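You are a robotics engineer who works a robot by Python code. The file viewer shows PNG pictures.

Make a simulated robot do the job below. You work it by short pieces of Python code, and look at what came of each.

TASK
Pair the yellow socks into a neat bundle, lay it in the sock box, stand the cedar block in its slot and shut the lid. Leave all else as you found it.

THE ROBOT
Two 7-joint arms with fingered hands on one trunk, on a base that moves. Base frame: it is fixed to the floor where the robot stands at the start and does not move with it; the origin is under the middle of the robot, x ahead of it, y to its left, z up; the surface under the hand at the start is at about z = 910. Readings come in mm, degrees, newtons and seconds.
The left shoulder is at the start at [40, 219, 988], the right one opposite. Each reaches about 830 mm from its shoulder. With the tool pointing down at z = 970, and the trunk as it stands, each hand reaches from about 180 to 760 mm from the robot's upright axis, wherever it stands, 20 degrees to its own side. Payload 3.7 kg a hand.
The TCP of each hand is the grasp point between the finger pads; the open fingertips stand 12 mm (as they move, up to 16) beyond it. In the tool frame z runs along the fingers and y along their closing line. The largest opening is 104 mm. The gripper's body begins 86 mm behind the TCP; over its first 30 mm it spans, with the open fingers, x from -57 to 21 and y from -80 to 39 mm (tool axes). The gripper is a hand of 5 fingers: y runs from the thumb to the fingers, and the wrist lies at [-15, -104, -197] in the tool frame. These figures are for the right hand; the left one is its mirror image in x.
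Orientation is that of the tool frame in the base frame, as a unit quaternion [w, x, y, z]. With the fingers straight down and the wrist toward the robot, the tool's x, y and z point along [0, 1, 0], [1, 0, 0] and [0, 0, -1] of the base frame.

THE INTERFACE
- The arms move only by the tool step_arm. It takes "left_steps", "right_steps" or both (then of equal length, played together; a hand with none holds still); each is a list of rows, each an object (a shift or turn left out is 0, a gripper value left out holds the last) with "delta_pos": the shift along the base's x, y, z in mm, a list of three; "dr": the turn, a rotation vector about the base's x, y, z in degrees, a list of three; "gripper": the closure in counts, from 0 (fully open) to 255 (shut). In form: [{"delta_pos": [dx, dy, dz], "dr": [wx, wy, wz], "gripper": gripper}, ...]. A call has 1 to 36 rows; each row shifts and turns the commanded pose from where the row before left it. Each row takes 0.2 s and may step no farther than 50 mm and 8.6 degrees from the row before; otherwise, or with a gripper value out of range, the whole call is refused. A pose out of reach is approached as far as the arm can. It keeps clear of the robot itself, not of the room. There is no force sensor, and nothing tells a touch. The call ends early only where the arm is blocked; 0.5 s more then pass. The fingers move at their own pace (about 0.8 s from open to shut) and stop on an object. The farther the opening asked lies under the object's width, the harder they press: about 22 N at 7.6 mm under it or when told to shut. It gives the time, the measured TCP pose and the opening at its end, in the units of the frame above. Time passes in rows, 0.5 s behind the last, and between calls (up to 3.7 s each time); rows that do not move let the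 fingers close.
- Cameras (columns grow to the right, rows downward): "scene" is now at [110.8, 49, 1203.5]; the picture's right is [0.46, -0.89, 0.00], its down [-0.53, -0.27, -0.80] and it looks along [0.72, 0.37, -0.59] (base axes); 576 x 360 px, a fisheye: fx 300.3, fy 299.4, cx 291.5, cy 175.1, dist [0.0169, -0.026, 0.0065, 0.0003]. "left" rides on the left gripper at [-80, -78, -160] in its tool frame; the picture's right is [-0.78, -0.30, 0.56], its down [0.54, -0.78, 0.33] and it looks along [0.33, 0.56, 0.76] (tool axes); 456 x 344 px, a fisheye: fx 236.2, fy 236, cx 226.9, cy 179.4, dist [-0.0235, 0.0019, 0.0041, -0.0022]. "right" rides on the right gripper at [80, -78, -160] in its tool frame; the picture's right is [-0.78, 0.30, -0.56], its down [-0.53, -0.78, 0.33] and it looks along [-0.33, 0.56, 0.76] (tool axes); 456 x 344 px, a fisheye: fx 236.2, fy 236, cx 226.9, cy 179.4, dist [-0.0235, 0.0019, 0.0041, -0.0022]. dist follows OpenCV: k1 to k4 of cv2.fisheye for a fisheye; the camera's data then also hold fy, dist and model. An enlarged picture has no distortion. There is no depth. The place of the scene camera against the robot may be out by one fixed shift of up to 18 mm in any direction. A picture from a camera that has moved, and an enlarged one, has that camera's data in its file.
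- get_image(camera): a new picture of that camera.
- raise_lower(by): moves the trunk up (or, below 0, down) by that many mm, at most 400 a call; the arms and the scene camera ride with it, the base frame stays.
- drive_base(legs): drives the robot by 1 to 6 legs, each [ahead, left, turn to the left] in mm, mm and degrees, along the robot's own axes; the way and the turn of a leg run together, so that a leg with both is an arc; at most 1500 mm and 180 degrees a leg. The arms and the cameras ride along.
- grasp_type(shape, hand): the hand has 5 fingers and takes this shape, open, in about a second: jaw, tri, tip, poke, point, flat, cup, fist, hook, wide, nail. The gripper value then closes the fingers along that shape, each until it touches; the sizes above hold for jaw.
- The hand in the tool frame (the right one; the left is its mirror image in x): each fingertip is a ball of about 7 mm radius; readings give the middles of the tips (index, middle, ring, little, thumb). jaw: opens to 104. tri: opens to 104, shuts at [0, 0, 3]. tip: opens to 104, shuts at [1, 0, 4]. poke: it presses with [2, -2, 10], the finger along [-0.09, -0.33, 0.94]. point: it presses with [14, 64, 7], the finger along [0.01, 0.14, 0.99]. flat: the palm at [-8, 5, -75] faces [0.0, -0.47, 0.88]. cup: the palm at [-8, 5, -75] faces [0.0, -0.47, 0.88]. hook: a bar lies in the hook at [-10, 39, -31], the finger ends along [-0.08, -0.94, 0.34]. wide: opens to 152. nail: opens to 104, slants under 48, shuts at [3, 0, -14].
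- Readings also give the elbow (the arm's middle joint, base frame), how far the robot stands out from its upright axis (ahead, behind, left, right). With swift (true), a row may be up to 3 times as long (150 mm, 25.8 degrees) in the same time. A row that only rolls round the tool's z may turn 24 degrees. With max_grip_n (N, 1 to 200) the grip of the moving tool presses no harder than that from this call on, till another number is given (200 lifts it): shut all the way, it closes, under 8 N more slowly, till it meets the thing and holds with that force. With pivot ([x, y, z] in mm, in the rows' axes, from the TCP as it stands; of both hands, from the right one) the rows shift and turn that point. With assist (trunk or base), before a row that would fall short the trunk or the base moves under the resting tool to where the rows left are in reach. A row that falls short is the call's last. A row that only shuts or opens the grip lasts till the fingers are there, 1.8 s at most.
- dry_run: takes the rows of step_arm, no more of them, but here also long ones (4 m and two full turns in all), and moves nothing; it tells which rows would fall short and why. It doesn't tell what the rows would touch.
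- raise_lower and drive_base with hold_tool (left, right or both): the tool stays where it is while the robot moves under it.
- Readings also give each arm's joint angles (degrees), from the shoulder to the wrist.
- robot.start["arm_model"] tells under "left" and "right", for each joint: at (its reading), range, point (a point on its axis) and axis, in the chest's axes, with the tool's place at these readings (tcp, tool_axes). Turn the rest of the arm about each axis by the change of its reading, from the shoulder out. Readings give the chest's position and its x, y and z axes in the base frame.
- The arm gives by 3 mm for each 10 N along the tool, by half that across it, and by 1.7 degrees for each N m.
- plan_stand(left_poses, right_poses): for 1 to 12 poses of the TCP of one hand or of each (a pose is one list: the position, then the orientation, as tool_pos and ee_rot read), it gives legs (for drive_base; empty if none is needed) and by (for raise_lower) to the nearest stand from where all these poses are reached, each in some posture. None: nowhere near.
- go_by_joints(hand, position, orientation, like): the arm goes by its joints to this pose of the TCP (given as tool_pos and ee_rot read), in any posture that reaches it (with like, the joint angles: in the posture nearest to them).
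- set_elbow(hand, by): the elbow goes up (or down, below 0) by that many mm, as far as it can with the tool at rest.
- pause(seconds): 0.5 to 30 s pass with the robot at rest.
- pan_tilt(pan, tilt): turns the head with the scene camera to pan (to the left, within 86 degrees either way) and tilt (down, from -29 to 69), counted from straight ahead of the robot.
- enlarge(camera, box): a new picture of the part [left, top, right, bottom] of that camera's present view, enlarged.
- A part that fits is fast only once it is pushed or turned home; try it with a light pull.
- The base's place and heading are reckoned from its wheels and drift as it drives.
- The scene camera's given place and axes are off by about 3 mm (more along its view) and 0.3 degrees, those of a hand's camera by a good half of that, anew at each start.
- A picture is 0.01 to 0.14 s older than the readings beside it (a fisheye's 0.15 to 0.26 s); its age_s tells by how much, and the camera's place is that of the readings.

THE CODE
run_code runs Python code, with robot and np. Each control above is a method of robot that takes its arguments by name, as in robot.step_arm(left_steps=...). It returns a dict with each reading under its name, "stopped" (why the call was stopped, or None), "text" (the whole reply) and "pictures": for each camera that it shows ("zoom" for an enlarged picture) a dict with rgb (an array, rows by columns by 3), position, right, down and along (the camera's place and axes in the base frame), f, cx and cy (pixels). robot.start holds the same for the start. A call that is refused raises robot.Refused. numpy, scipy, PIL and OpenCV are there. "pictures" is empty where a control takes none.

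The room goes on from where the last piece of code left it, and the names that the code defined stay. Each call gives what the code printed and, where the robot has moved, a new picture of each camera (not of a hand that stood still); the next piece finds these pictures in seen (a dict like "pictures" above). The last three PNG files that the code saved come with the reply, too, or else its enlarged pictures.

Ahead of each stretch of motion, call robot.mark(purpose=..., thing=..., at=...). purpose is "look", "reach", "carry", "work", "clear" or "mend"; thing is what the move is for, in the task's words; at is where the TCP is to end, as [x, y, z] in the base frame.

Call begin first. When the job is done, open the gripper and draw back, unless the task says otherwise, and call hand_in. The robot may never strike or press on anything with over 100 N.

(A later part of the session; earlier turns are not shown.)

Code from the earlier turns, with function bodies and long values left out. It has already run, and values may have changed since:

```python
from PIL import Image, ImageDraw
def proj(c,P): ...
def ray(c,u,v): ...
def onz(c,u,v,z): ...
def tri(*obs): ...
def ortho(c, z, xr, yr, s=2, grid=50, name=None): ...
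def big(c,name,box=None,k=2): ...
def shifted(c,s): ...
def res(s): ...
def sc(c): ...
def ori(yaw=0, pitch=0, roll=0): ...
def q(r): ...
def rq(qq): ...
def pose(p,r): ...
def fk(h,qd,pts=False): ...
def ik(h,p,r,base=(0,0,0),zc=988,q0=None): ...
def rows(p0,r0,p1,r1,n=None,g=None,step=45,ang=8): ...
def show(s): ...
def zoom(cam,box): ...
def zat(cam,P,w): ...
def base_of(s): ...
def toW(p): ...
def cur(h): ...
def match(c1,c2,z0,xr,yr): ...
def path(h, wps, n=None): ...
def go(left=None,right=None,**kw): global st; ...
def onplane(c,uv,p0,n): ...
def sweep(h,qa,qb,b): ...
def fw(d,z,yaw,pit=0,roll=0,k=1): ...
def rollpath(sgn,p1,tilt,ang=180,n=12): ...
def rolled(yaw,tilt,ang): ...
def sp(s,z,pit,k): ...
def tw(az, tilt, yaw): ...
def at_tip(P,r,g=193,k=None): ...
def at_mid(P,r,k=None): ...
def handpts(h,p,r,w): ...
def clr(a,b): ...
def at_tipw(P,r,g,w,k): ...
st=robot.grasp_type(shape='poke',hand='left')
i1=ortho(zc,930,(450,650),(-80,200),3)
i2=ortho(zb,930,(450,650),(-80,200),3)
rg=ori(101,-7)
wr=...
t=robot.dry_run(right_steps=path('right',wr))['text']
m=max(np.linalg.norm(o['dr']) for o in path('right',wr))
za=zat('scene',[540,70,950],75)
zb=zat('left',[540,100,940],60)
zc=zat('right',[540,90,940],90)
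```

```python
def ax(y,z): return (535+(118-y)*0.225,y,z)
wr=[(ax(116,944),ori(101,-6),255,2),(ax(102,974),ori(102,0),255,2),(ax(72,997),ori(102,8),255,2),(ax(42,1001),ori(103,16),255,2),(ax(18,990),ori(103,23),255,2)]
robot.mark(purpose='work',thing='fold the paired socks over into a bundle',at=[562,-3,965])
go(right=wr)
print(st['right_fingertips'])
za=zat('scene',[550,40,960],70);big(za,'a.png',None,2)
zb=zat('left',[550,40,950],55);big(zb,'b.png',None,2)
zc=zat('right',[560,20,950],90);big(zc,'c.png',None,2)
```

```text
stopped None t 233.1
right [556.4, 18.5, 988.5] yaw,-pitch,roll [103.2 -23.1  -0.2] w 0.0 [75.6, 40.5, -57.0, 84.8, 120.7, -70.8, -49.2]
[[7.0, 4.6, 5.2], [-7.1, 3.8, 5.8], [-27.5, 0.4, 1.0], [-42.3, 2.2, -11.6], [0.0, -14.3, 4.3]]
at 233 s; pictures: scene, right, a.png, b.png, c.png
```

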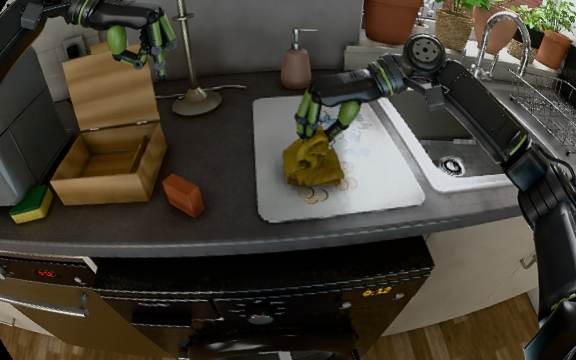

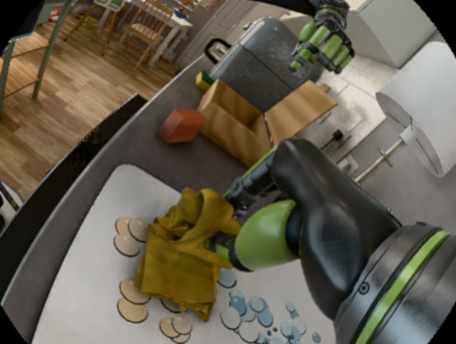

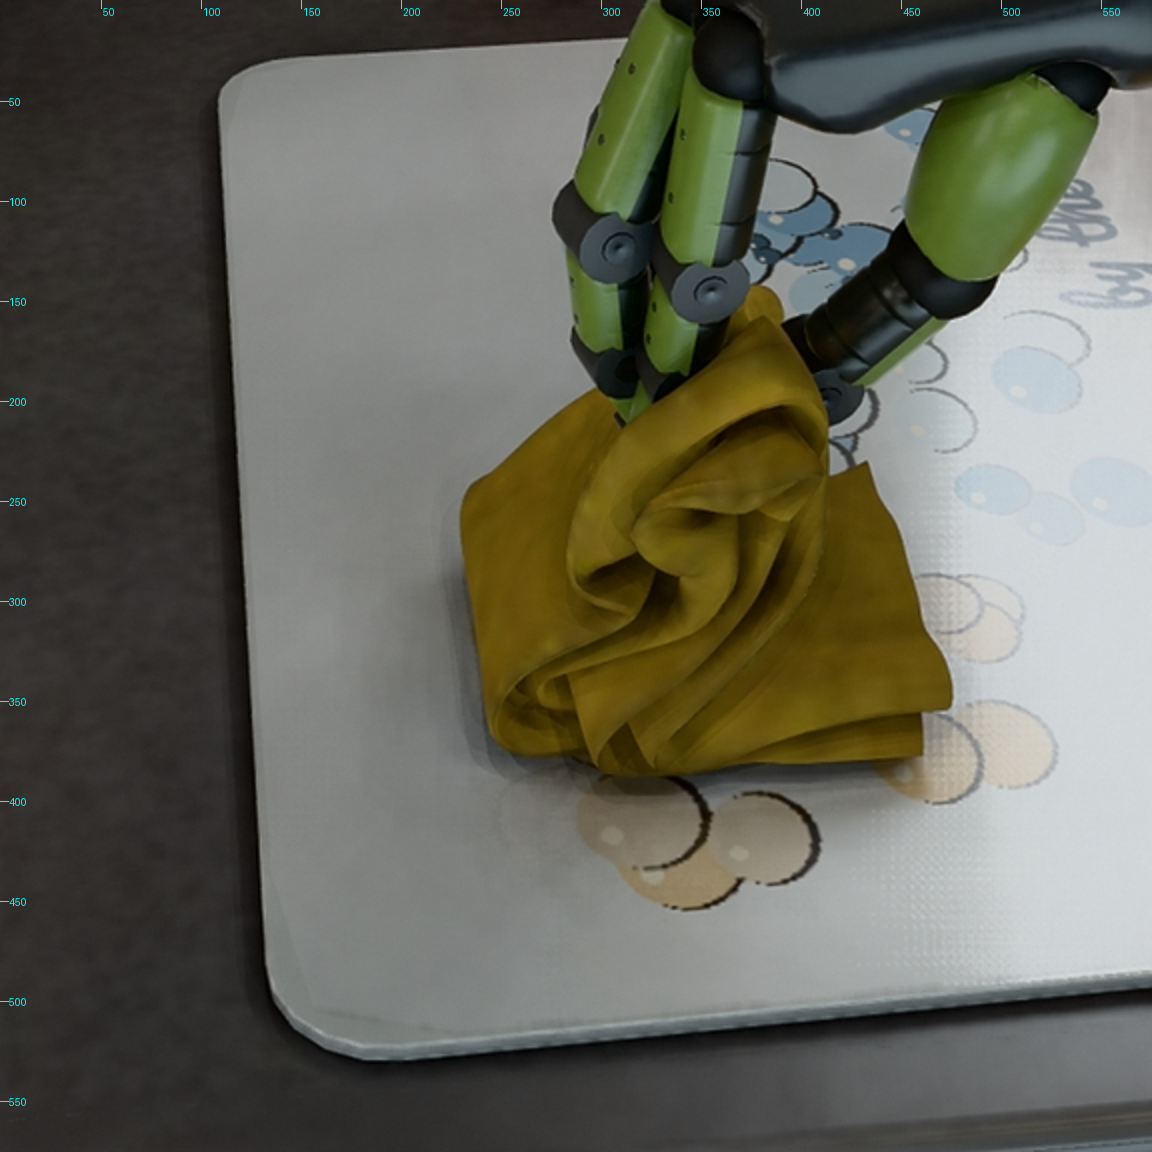

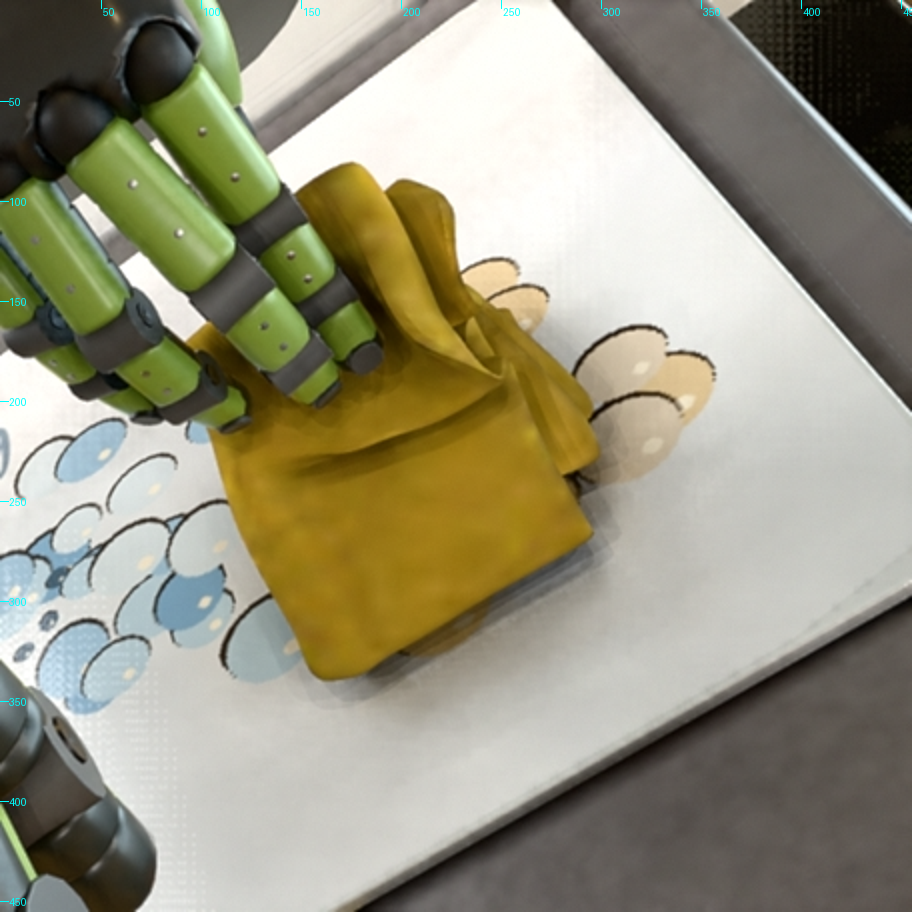

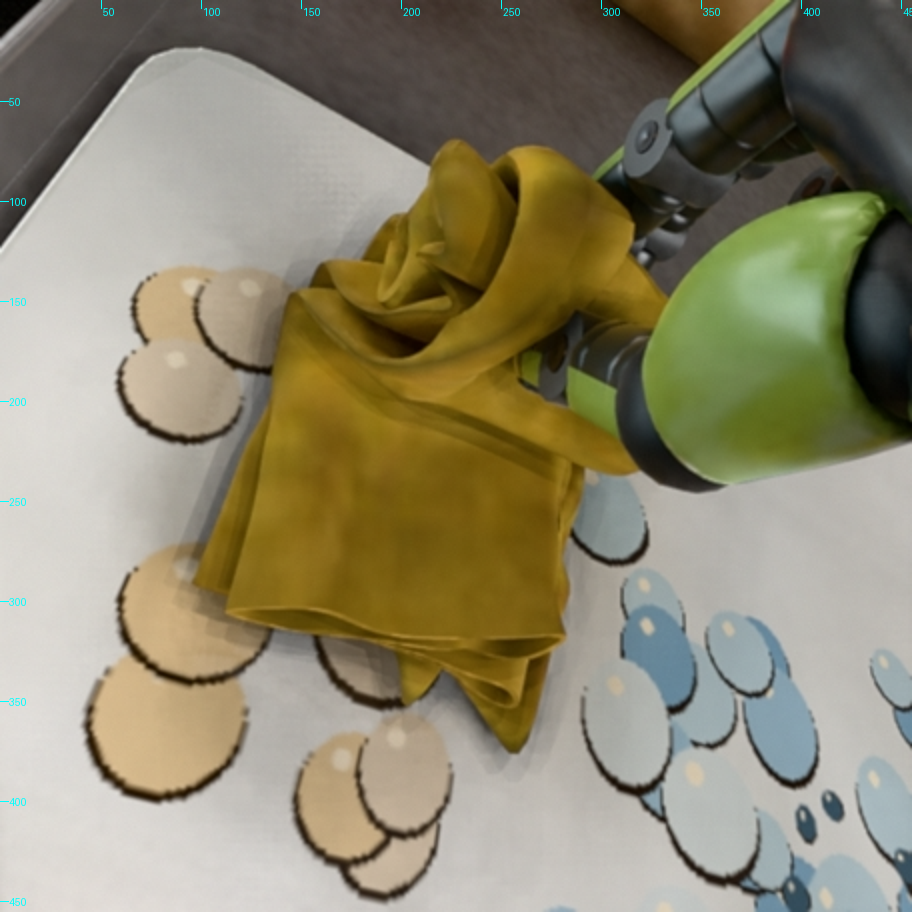

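```python
print('outer fold near',tri((sc(za),247,370),(zb,295,267)))
print('outer fold far',tri((sc(za),231,248),(zb,158,338)))
print('B near',tri((sc(za),474,353),(zc,113,305)),'B far',tri((sc(za),433,231),(zc,282,317)))
print('ridge top',tri((sc(za),383,159),(zc,316,118)))
for pit in (35,42):
    r=ori(103,pit)
    for w in (0,24):
        H=handpts('right',(561,0,962),r,w);print(pit,w,(H[:,2]-H[:,3]).min().round(),(np.array([561,0,962])+r.apply([[80,-78,-160],[-15,-104,-197]])).round())
```

```text
outer fold near (array([519.8,  55.2, 924.2]), [0.3, 0.3])
outer fold far (array([591.6,  74.2, 932.3]), [0.5, 0.5])
B near (array([541. , -41.6, 925.8]), [2.2, 2.2]) B far (array([598.4, -19.2, 946. ]), [1.8, 1.8])
ridge top (array([ 551. ,    5.1, 1013.4]), [1.5, 1.5])
35 0 947.0 [[ 518. -170. 1048.]
 [ 620. -190. 1064.]]
35 24 940.0 [[ 518. -170. 1048.]
 [ 620. -190. 1064.]]
42 0 946.0 [[ 520. -179. 1029.]
 [ 623. -200. 1039.]]
42 24 938.0 [[ 520. -179. 1029.]
 [ 623. -200. 1039.]]
at 233 s; pictures: none, as the robot has not moved
```

```python
r2=ori(103,42)
wr=[((561,3,976),ori(103,33),255,2),((563,-5,960),r2,255,2)]
robot.mark(purpose='work',thing='fold the paired socks over into a bundle',at=[563,-5,960])
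go(right=wr)
za=zat('scene',[555,20,950],60);big(za,'a.png',None,2)
zb=zat('left',[555,20,950],45);big(zb,'b.png',None,2)
zc=zat('right',[560,10,950],80);big(zc,'c.png',None,2)
```

```text
stopped None t 234.3
right [562.7, -4.5, 960.1] yaw,-pitch,roll [102.8 -42.2  -0. ] w 0.0 [58.9, 44.3, -47.0, 82.6, 135.5, -66.6, -67.7]
at 234 s; pictures: scene, right, a.png, b.png, c.png
```

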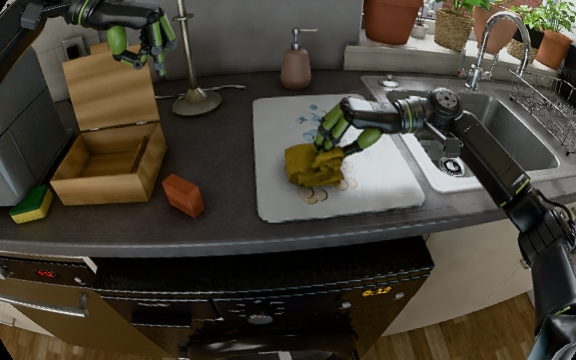

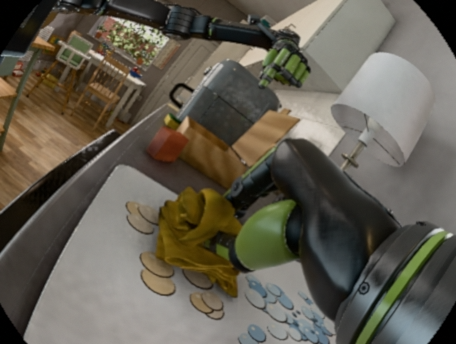

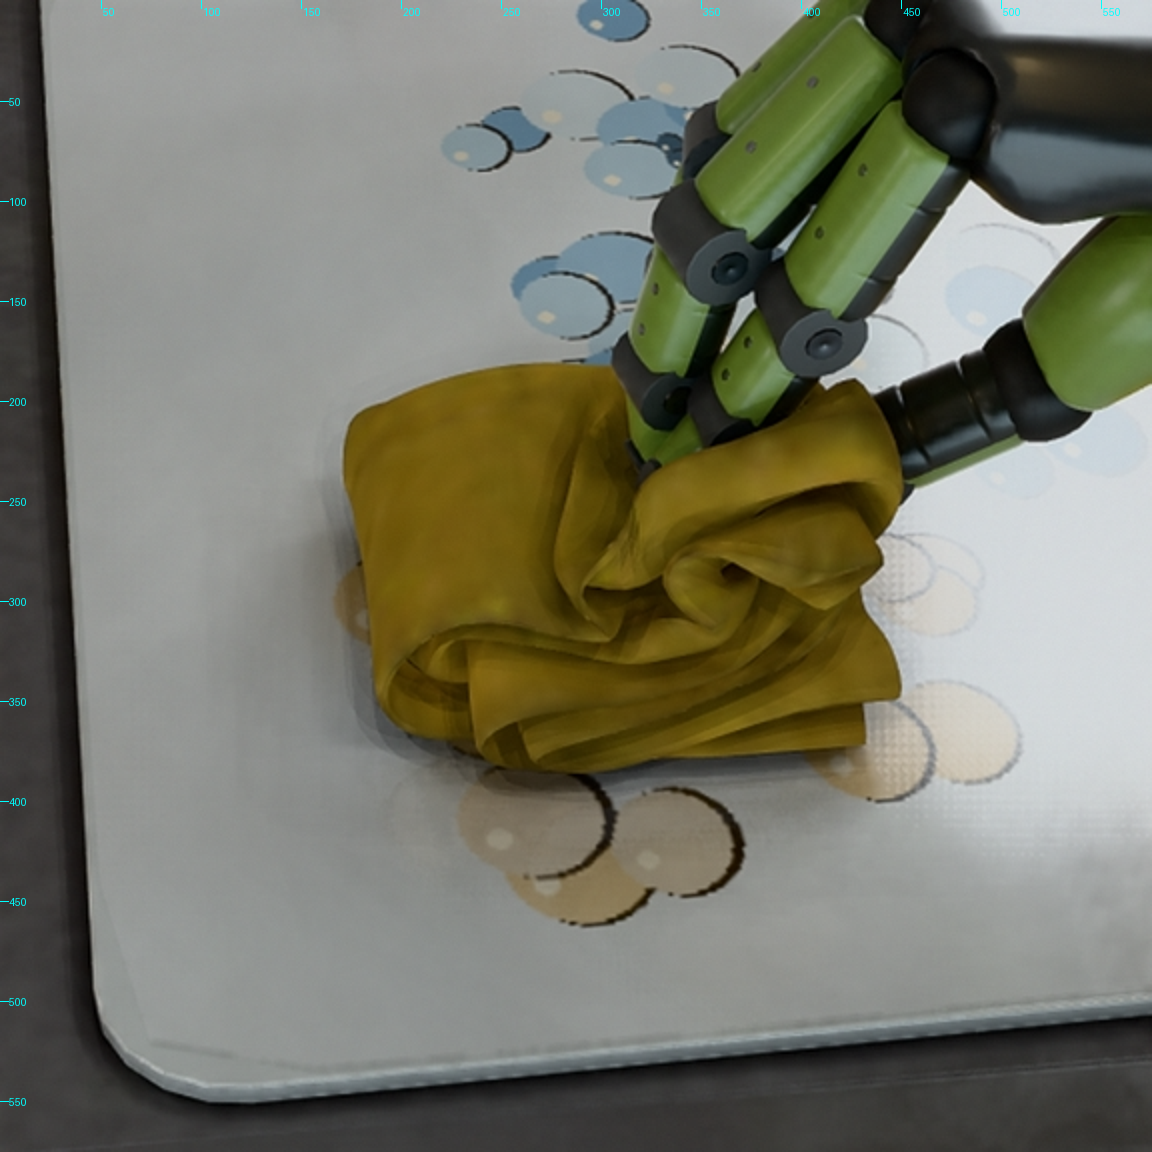

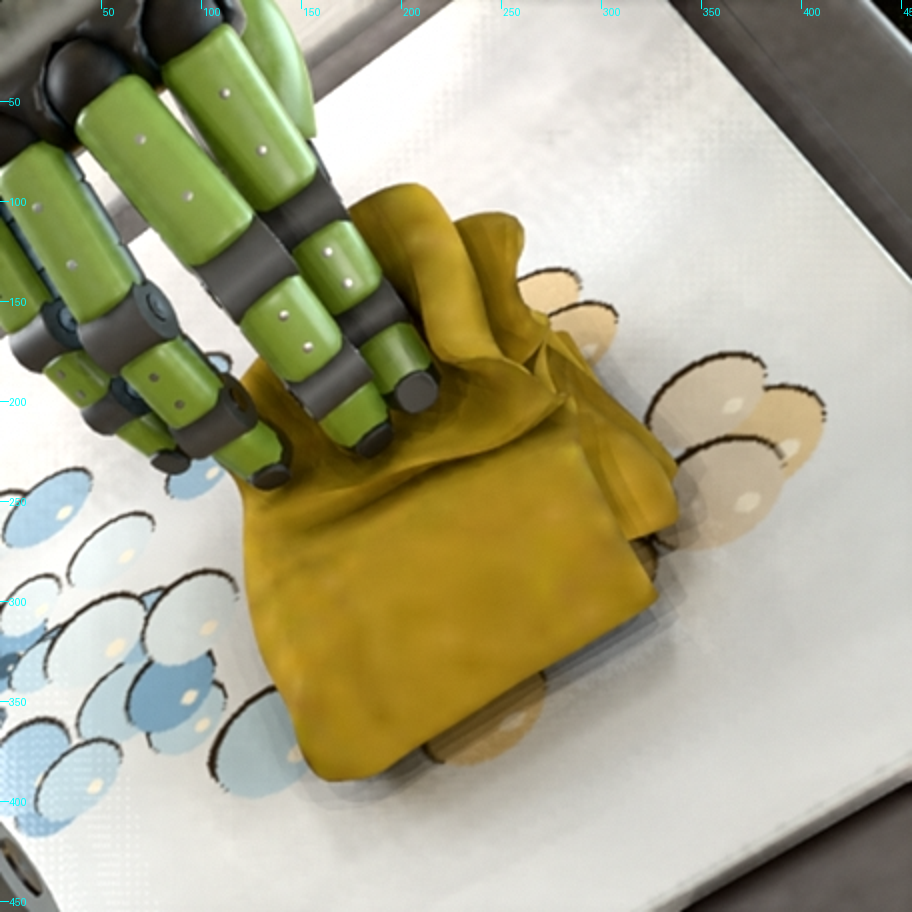

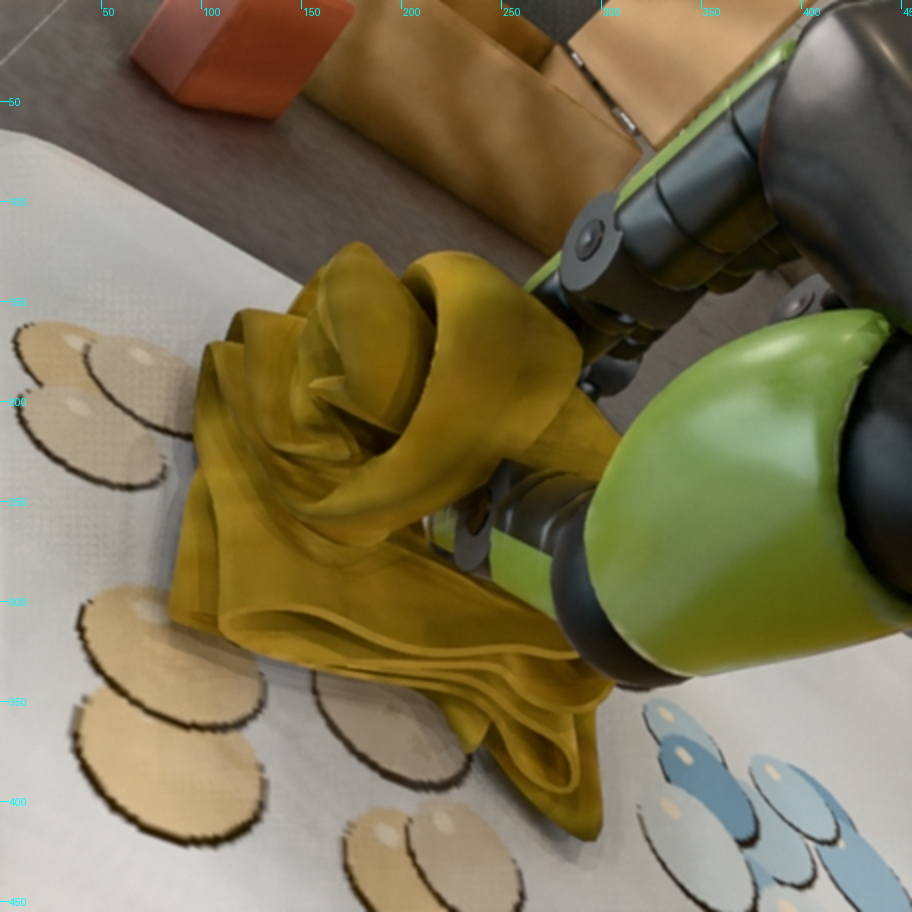

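```python
wr=[((563,-6,962),r2,185,1),((564,-9,965),r2,180,2),((569,-32,970),r2,175,3)]
robot.mark(purpose='clear',thing='sock bundle',at=[580,-90,1000])
go(right=wr)
za=zat('scene',[555,10,950],60);big(za,'a.png',None,2)
zb=zat('left',[555,10,950],45);big(zb,'b.png',None,2)
zc=zat('right',[560,0,950],80);big(zc,'c.png',None,2)
```

```text
stopped None t 235.9
right [569.4, -32.1, 969.0] yaw,-pitch,roll [102.8 -42.2  -0. ] w 32.0 [59.1, 46.5, -45.0, 81.0, 136.9, -70.5, -68.1]
at 236 s; pictures: scene, right, a.png, b.png, c.png
```

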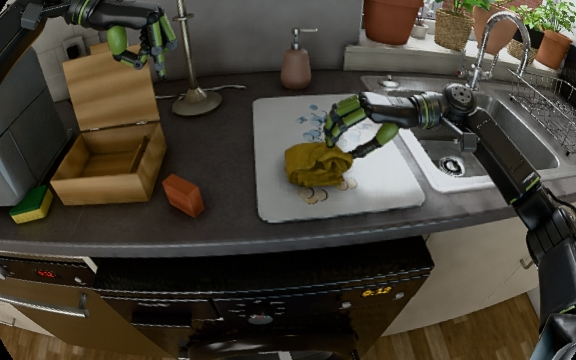

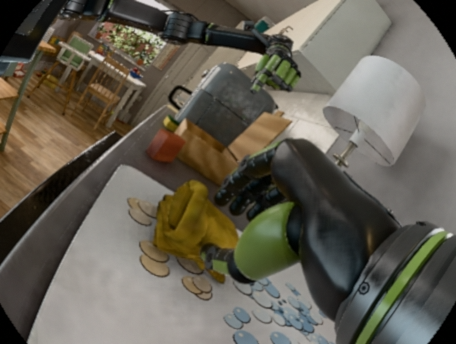

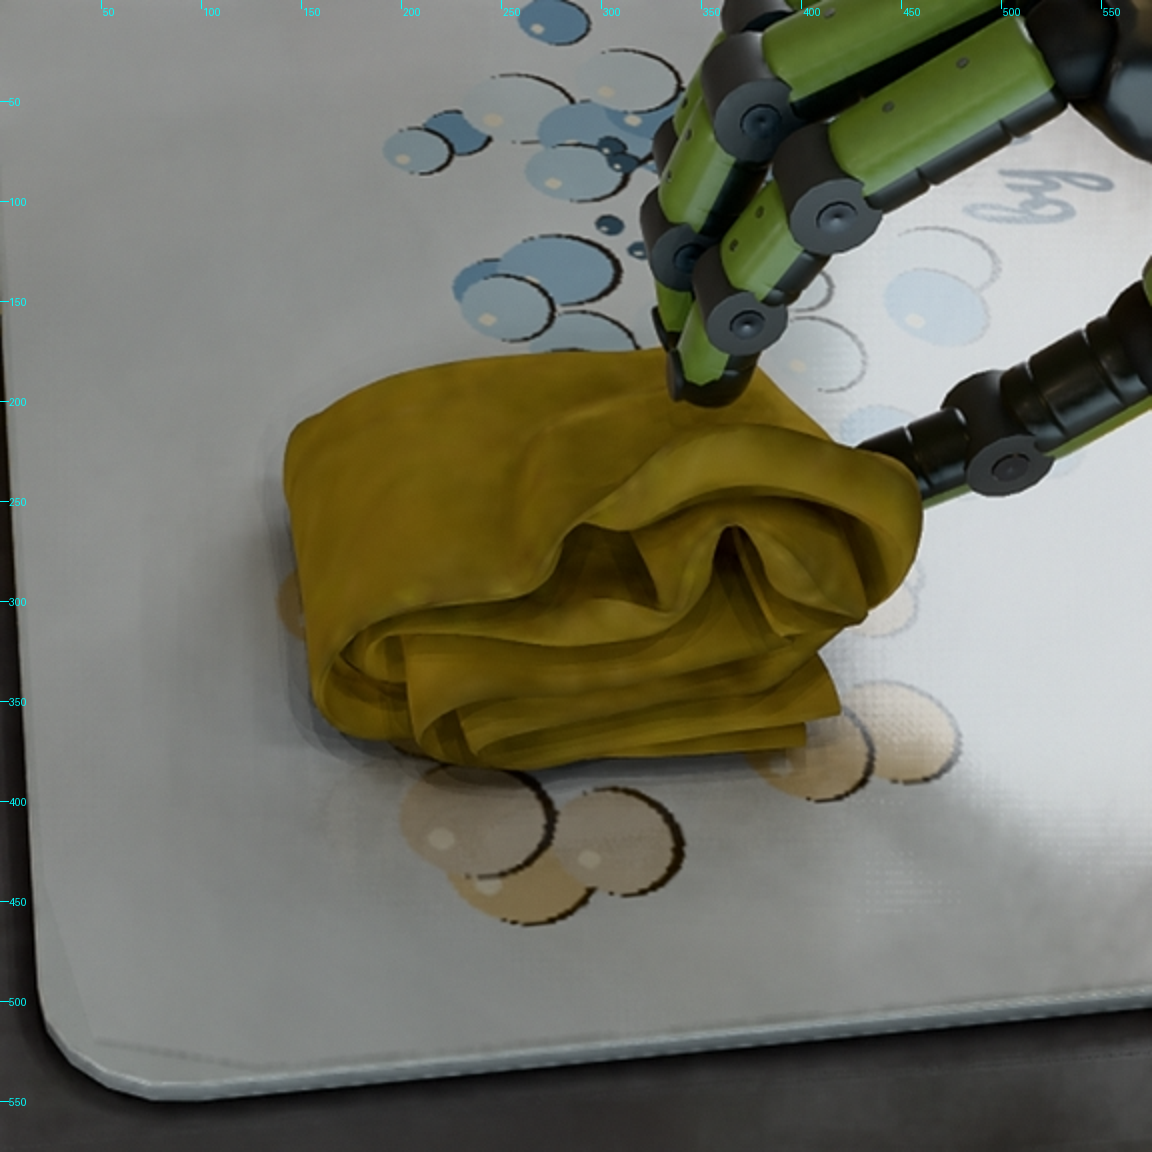

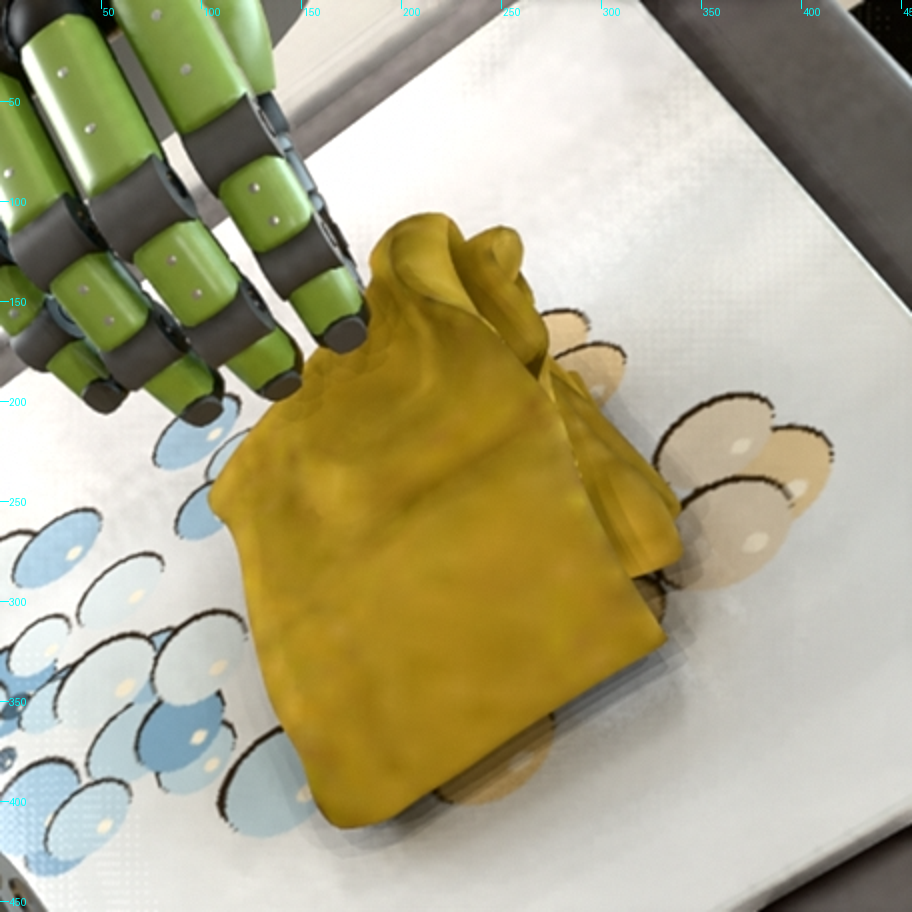

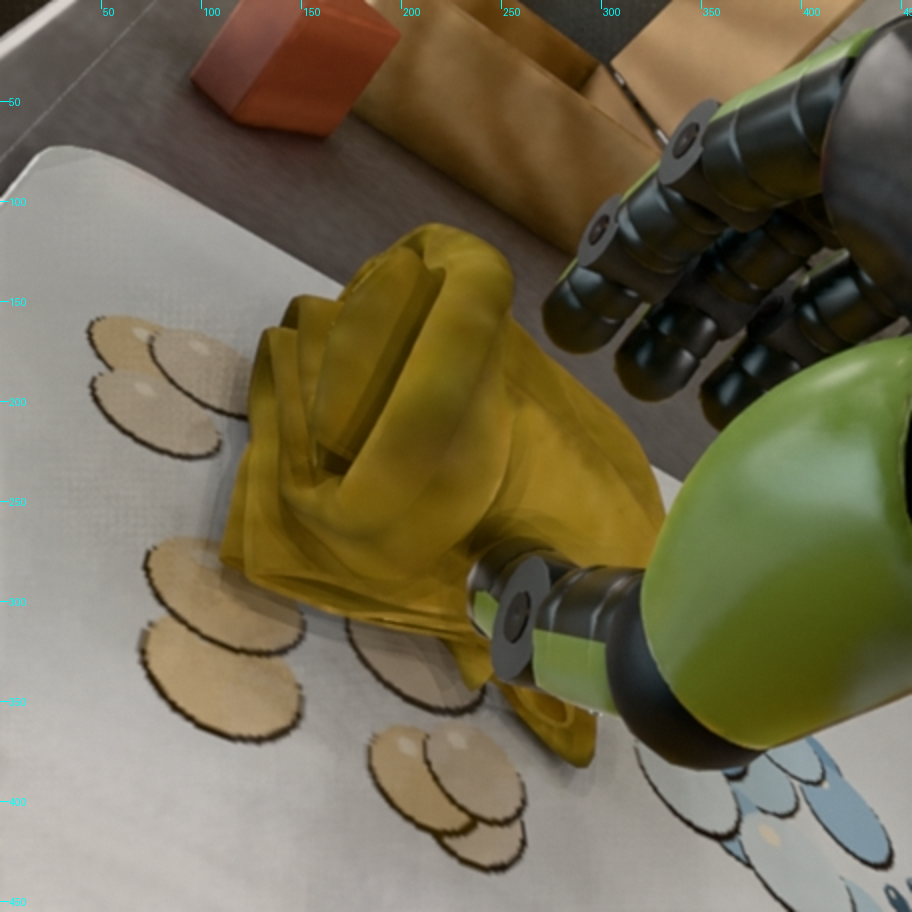

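```python
wr=[((576,-65,978),r2,175,2),((560,-150,1050),ori(92,28),130,4)]
robot.mark(purpose='clear',thing='sock bundle',at=[560,-150,1050])
go(right=wr)
za=zat('scene',[555,10,950],50);big(za,'a.png',None,2)
zb=zat('left',[555,10,950],45);big(zb,'b.png',None,2)
zc=zat('right',[560,0,950],45);big(zc,'c.png',None,2)
```

```text
stopped None t 238.3
right [561.1, -150.8, 1050.7] yaw,-pitch,roll [ 92.2 -27.8  -0.2] w 49.4 [71.1, 63.6, -43.8, 88.5, 131.9, -78.0, -50.3]
at 238 s; pictures: scene, right, a.png, b.png, c.png
```

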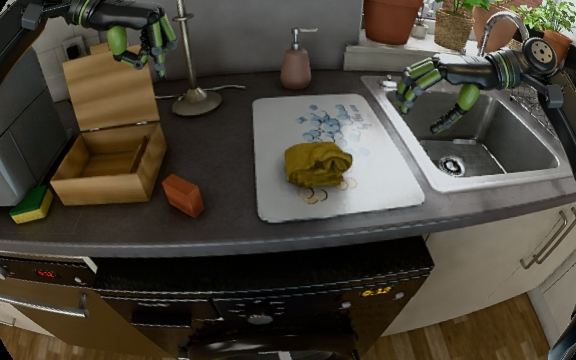

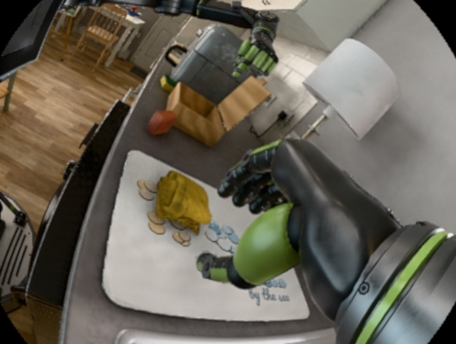

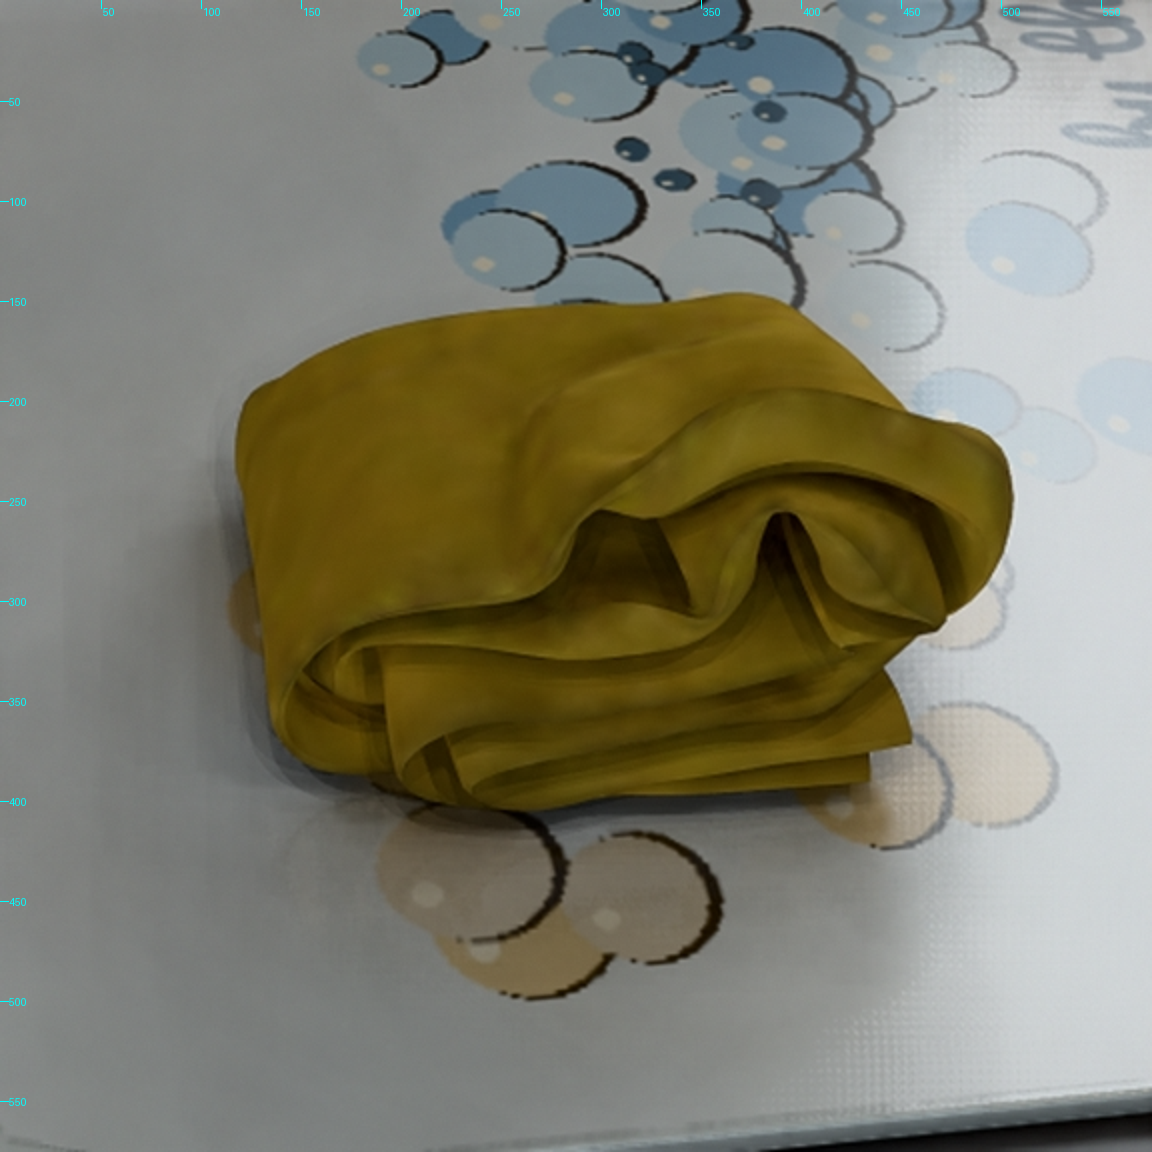

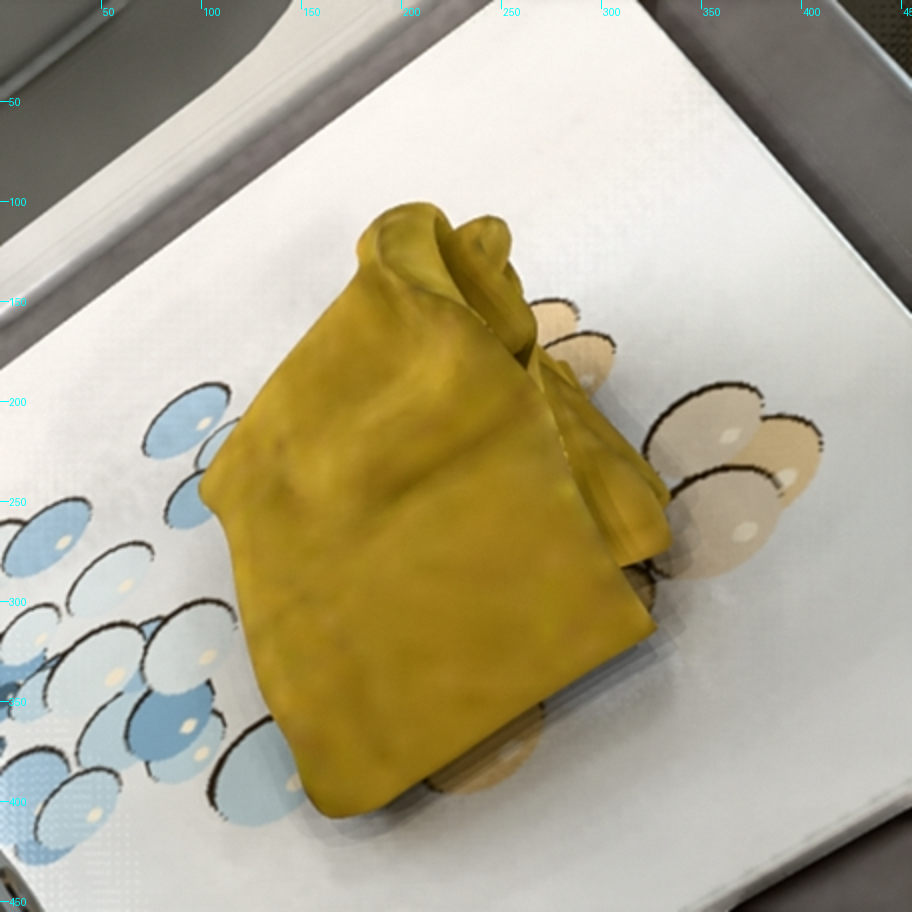

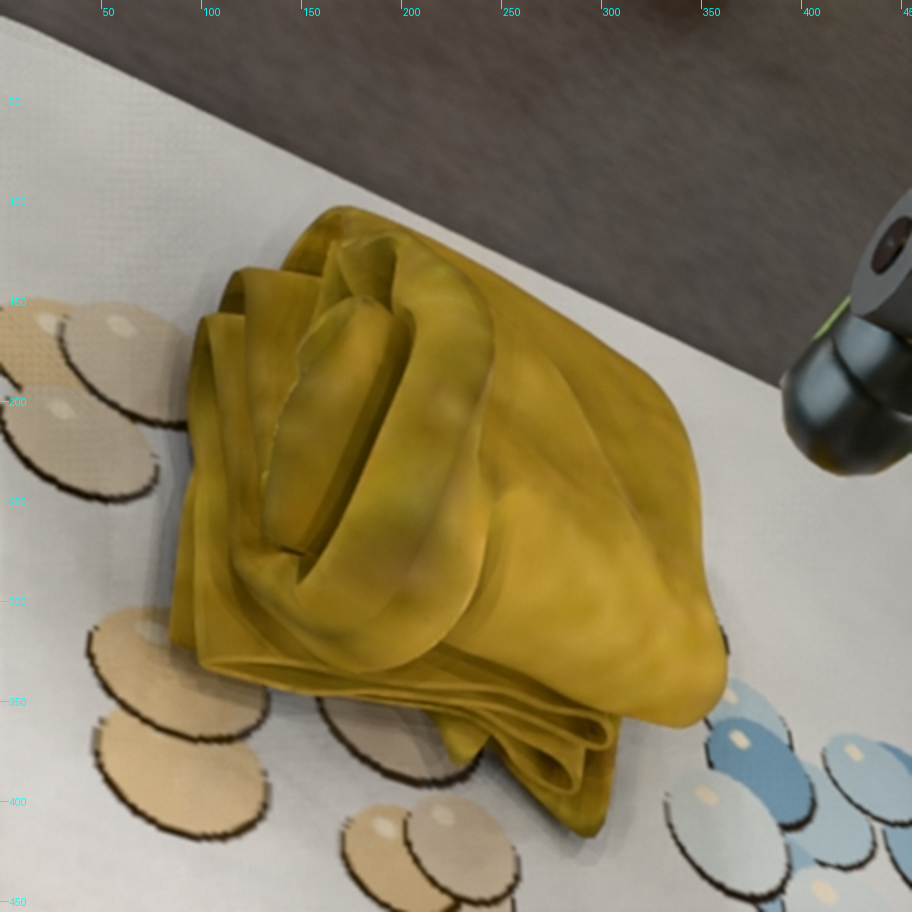

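```python
print('bulge top',tri((sc(za),398,194),(zc,242,165),(zb,195,135)))
print('bulge end',tri((sc(za),500,228),(zc,222,310),(zb,182,120)))
print('far right top',tri((sc(za),378,147),(zc,360,335),(zb,100,243)))
print('fold far',tri((sc(za),121,205),(zb,163,407)))
print('fold near',tri((sc(za),138,365),(zb,328,314)))
print('inner fold near',tri((sc(za),237,398),(zc,97,180)))
print('B near',tri((sc(za),455,370),(zc,99,330)),'A near',tri((sc(za),434,390),(zc,85,320)))
print('toe far',onz(zc,297,417,920))
print('top near edge',tri((sc(za),298,254),(zb,265,195)))
i1=ortho(zb,945,(490,640),(-80,100),4);i2=ortho(zc,935,(490,640),(-80,100),4)
Image.fromarray(np.hstack([i1,i2])).save('a.png')
```

```text
bulge top (array([544.4, -18.3, 981.1]), [2.1, 1.5, 0.9])
bulge end (array([558.9, -52.7, 961.7]), [3.4, 2.9, 1.8])
far right top (array([610.7, -14.4, 950.4]), [2.7, 2.1, 1.3])
fold far (array([593.5,  70.3, 931.5]), [1.0, 1.0])
fold near (array([520.5,  53.1, 929.3]), [0.7, 0.7])
inner fold near (array([518.4,  21.6, 919.6]), [2.5, 2.5])
B near (array([539.2, -42.5, 921.2]), [1.9, 1.9]) A near (array([535. , -36.7, 916.2]), [1.7, 1.7])
toe far [608.49288155 -32.22522357 920.        ]
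top near edge (array([528.6,  10.3, 965.5]), [5.2, 5.2])
at 238 s; pictures: a.png
```

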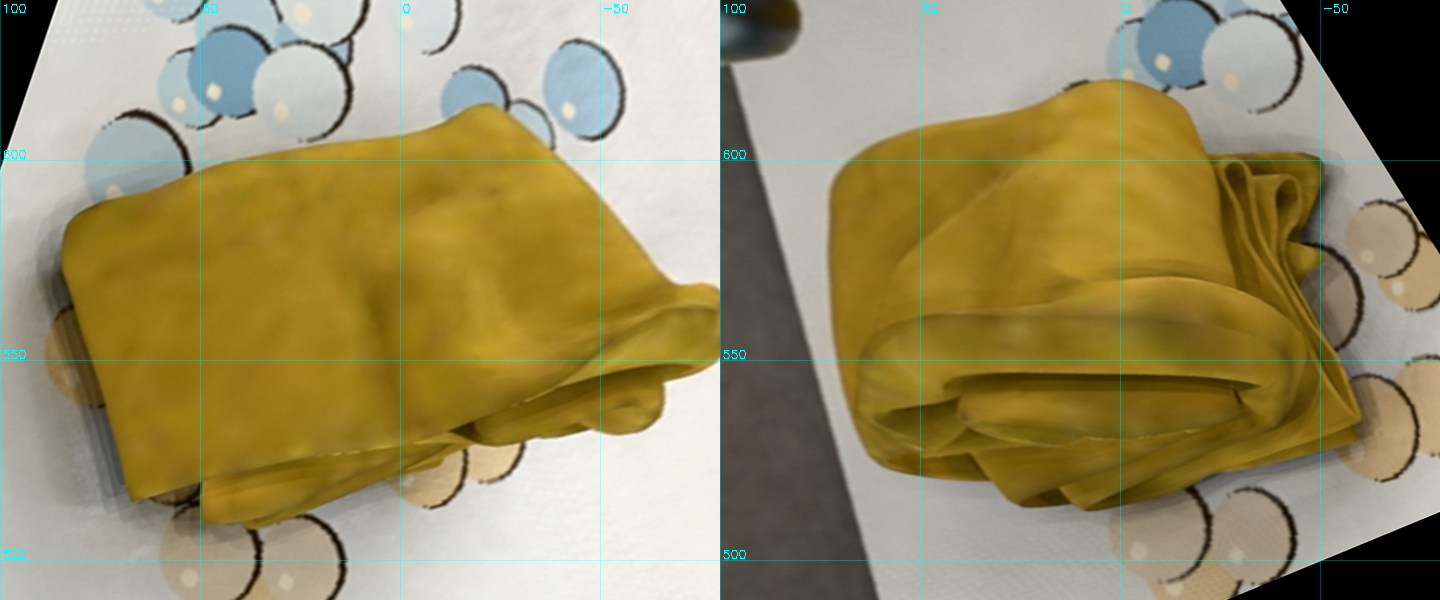

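```python
B,ZC=base_of(st);q0=st['left_joint angles']
for P,r in [((587,17,938),ori(14,-15)),((565,12,935),ori(14,-12)),((565,12,1040),ori(14,-12)),((520,250,1070),ori(14,-10)),((500,420,1060),ori(14,-10)),((505,420,938),ori(14,-12))]:
    print(P,ik('left',P,r,B,ZC,q0))
print(onz(zb,116,280,945),onz(zb,125,330,943),onz(zc,349,250,943))
zs=zat('scene',[510,400,970],75);big(zs,'a.png',None,2)
zr=zat('right',[510,400,970],40);big(zr,'b.png',None,2)
pl=robot.get_image(camera='left')['pictures']['left'];big(pl,'c.png',None,2)
```

```text
(587, 17, 938) (array([ 113.,   -6., -112.,   64.,  102.,  -70.,   66.]), 0.0)
(565, 12, 935) (array([ 115.,   -3., -111.,   74.,   96.,  -69.,   75.]), 0.0)
(565, 12, 1040) (array([ 127.,   -5., -113.,   65.,  112.,  -74.,   64.]), 0.0)
(520, 250, 1070) (array([ 130.,   32., -111.,   87.,  102.,  -76.,   50.]), 0.0)
(500, 420, 1060) (array([ 125.,   50., -108.,   79.,   98.,  -79.,   27.]), 0.0)
(505, 420, 938) (array([ 111.,   53., -107.,   86.,   89.,  -69.,   32.]), 0.0)
[605.30572811   5.33599412 945.        ] [602.56170987  33.93322291 943.        ] [604.46974208  31.95837828 943.        ]
at 238 s; pictures: a.png, b.png, c.png
```

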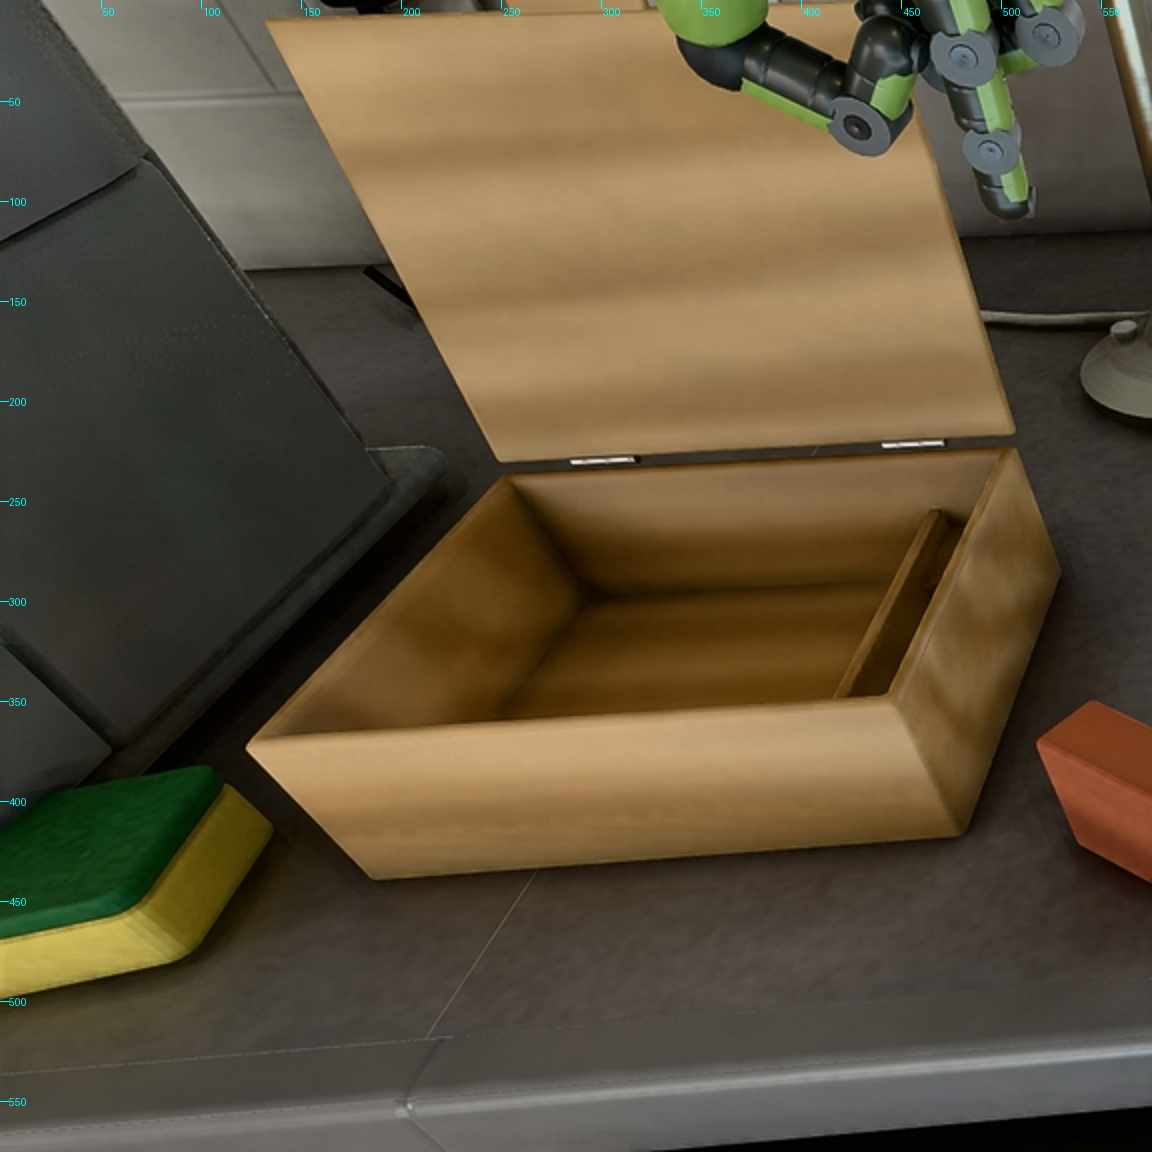

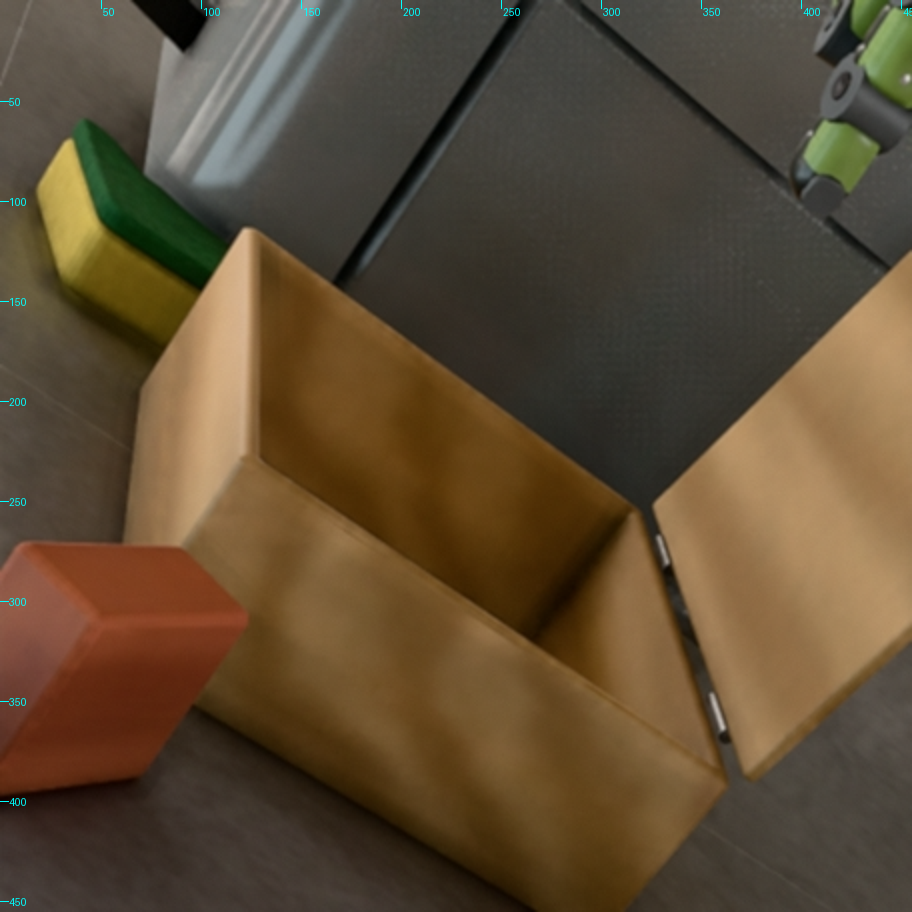

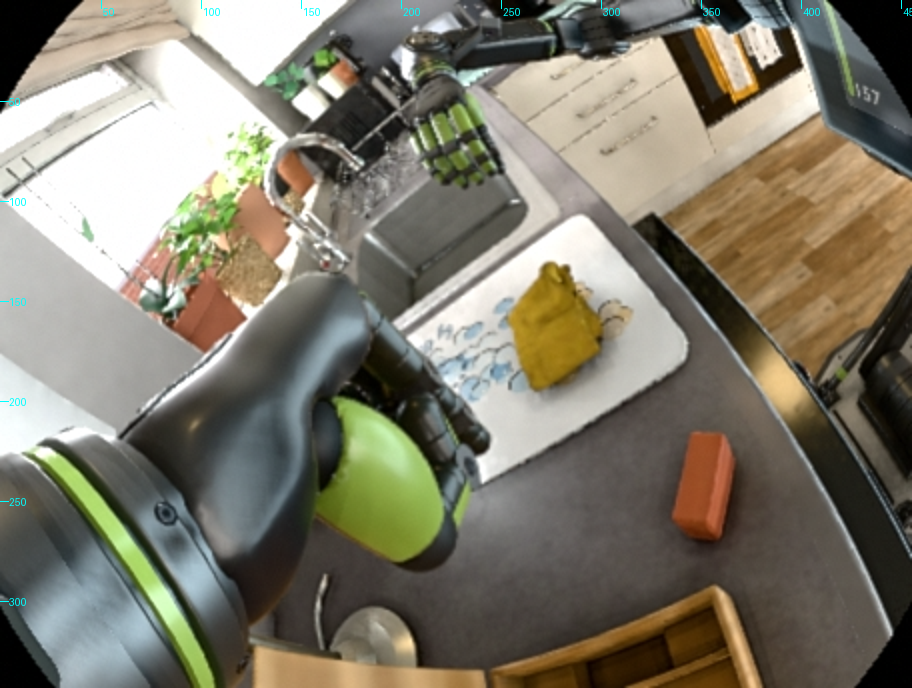

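```python
print('FR',tri((sc(zs),446,351),(zr,122,229),(pl,360,293)))
print('BR',tri((sc(zs),508,224),(zr,362,391)))
print('BL',tri((sc(zs),251,238),(zr,319,254)))
print('FL',tri((sc(zs),123,373),(zr,122,114)))
rb=ori(12,-14)
robot.mark(purpose='reach',thing='sock bundle',at=[589,17,938])
st=robot.grasp_type(shape='jaw',hand='left')
wl=[((565,110,1070),ori(-35,2),110,6),((589,19,1010),ori(8,-12),122,6),((589,17,985),rb,122,2)]
t=robot.dry_run(left_steps=path('left',wl))['text'];print(t)
m=max(np.linalg.norm(o['dr']) for o in path('left',wl));print(m)
if 'every row' in t and m<8.55:
    go(left=wl)
    za=zat('scene',[570,10,960],60);big(za,'a.png',None,2)
    zb=zat('left',[575,10,945],80);big(zb,'b.png',None,2)
    zc=zat('right',[575,0,960],55);big(zc,'c.png',None,2)
```

```text
FR (array([450.7, 289.2, 972.8]), [2.1, 2.2, 2.0])
BR (array([605.4, 329.2, 971.7]), [1.3, 1.3])
BL (array([556. , 523.1, 972.2]), [0.7, 0.7])
FL (array([403.6, 483.4, 970.7]), [1.6, 1.6])
every row is in reach
left fingertips at the last pose, as now bent (base frame): [[644.0, 24.0, 967.0], [639.0, 40.0, 966.0], [632.0, 56.0, 970.0], [630.0, 71.0, 987.0], [534.0, 7.0, 996.0]]
7.519796110387024
stopped None t 243.3
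left [590.5, 18.2, 984.9] yaw,-pitch,roll [11.7 14.4  0.2] w 53.4 [118.6, -5.7, -112.6, 61.0, 107.4, -71.9, 60.3]
at 243 s; pictures: scene, left, a.png, b.png, c.png
```

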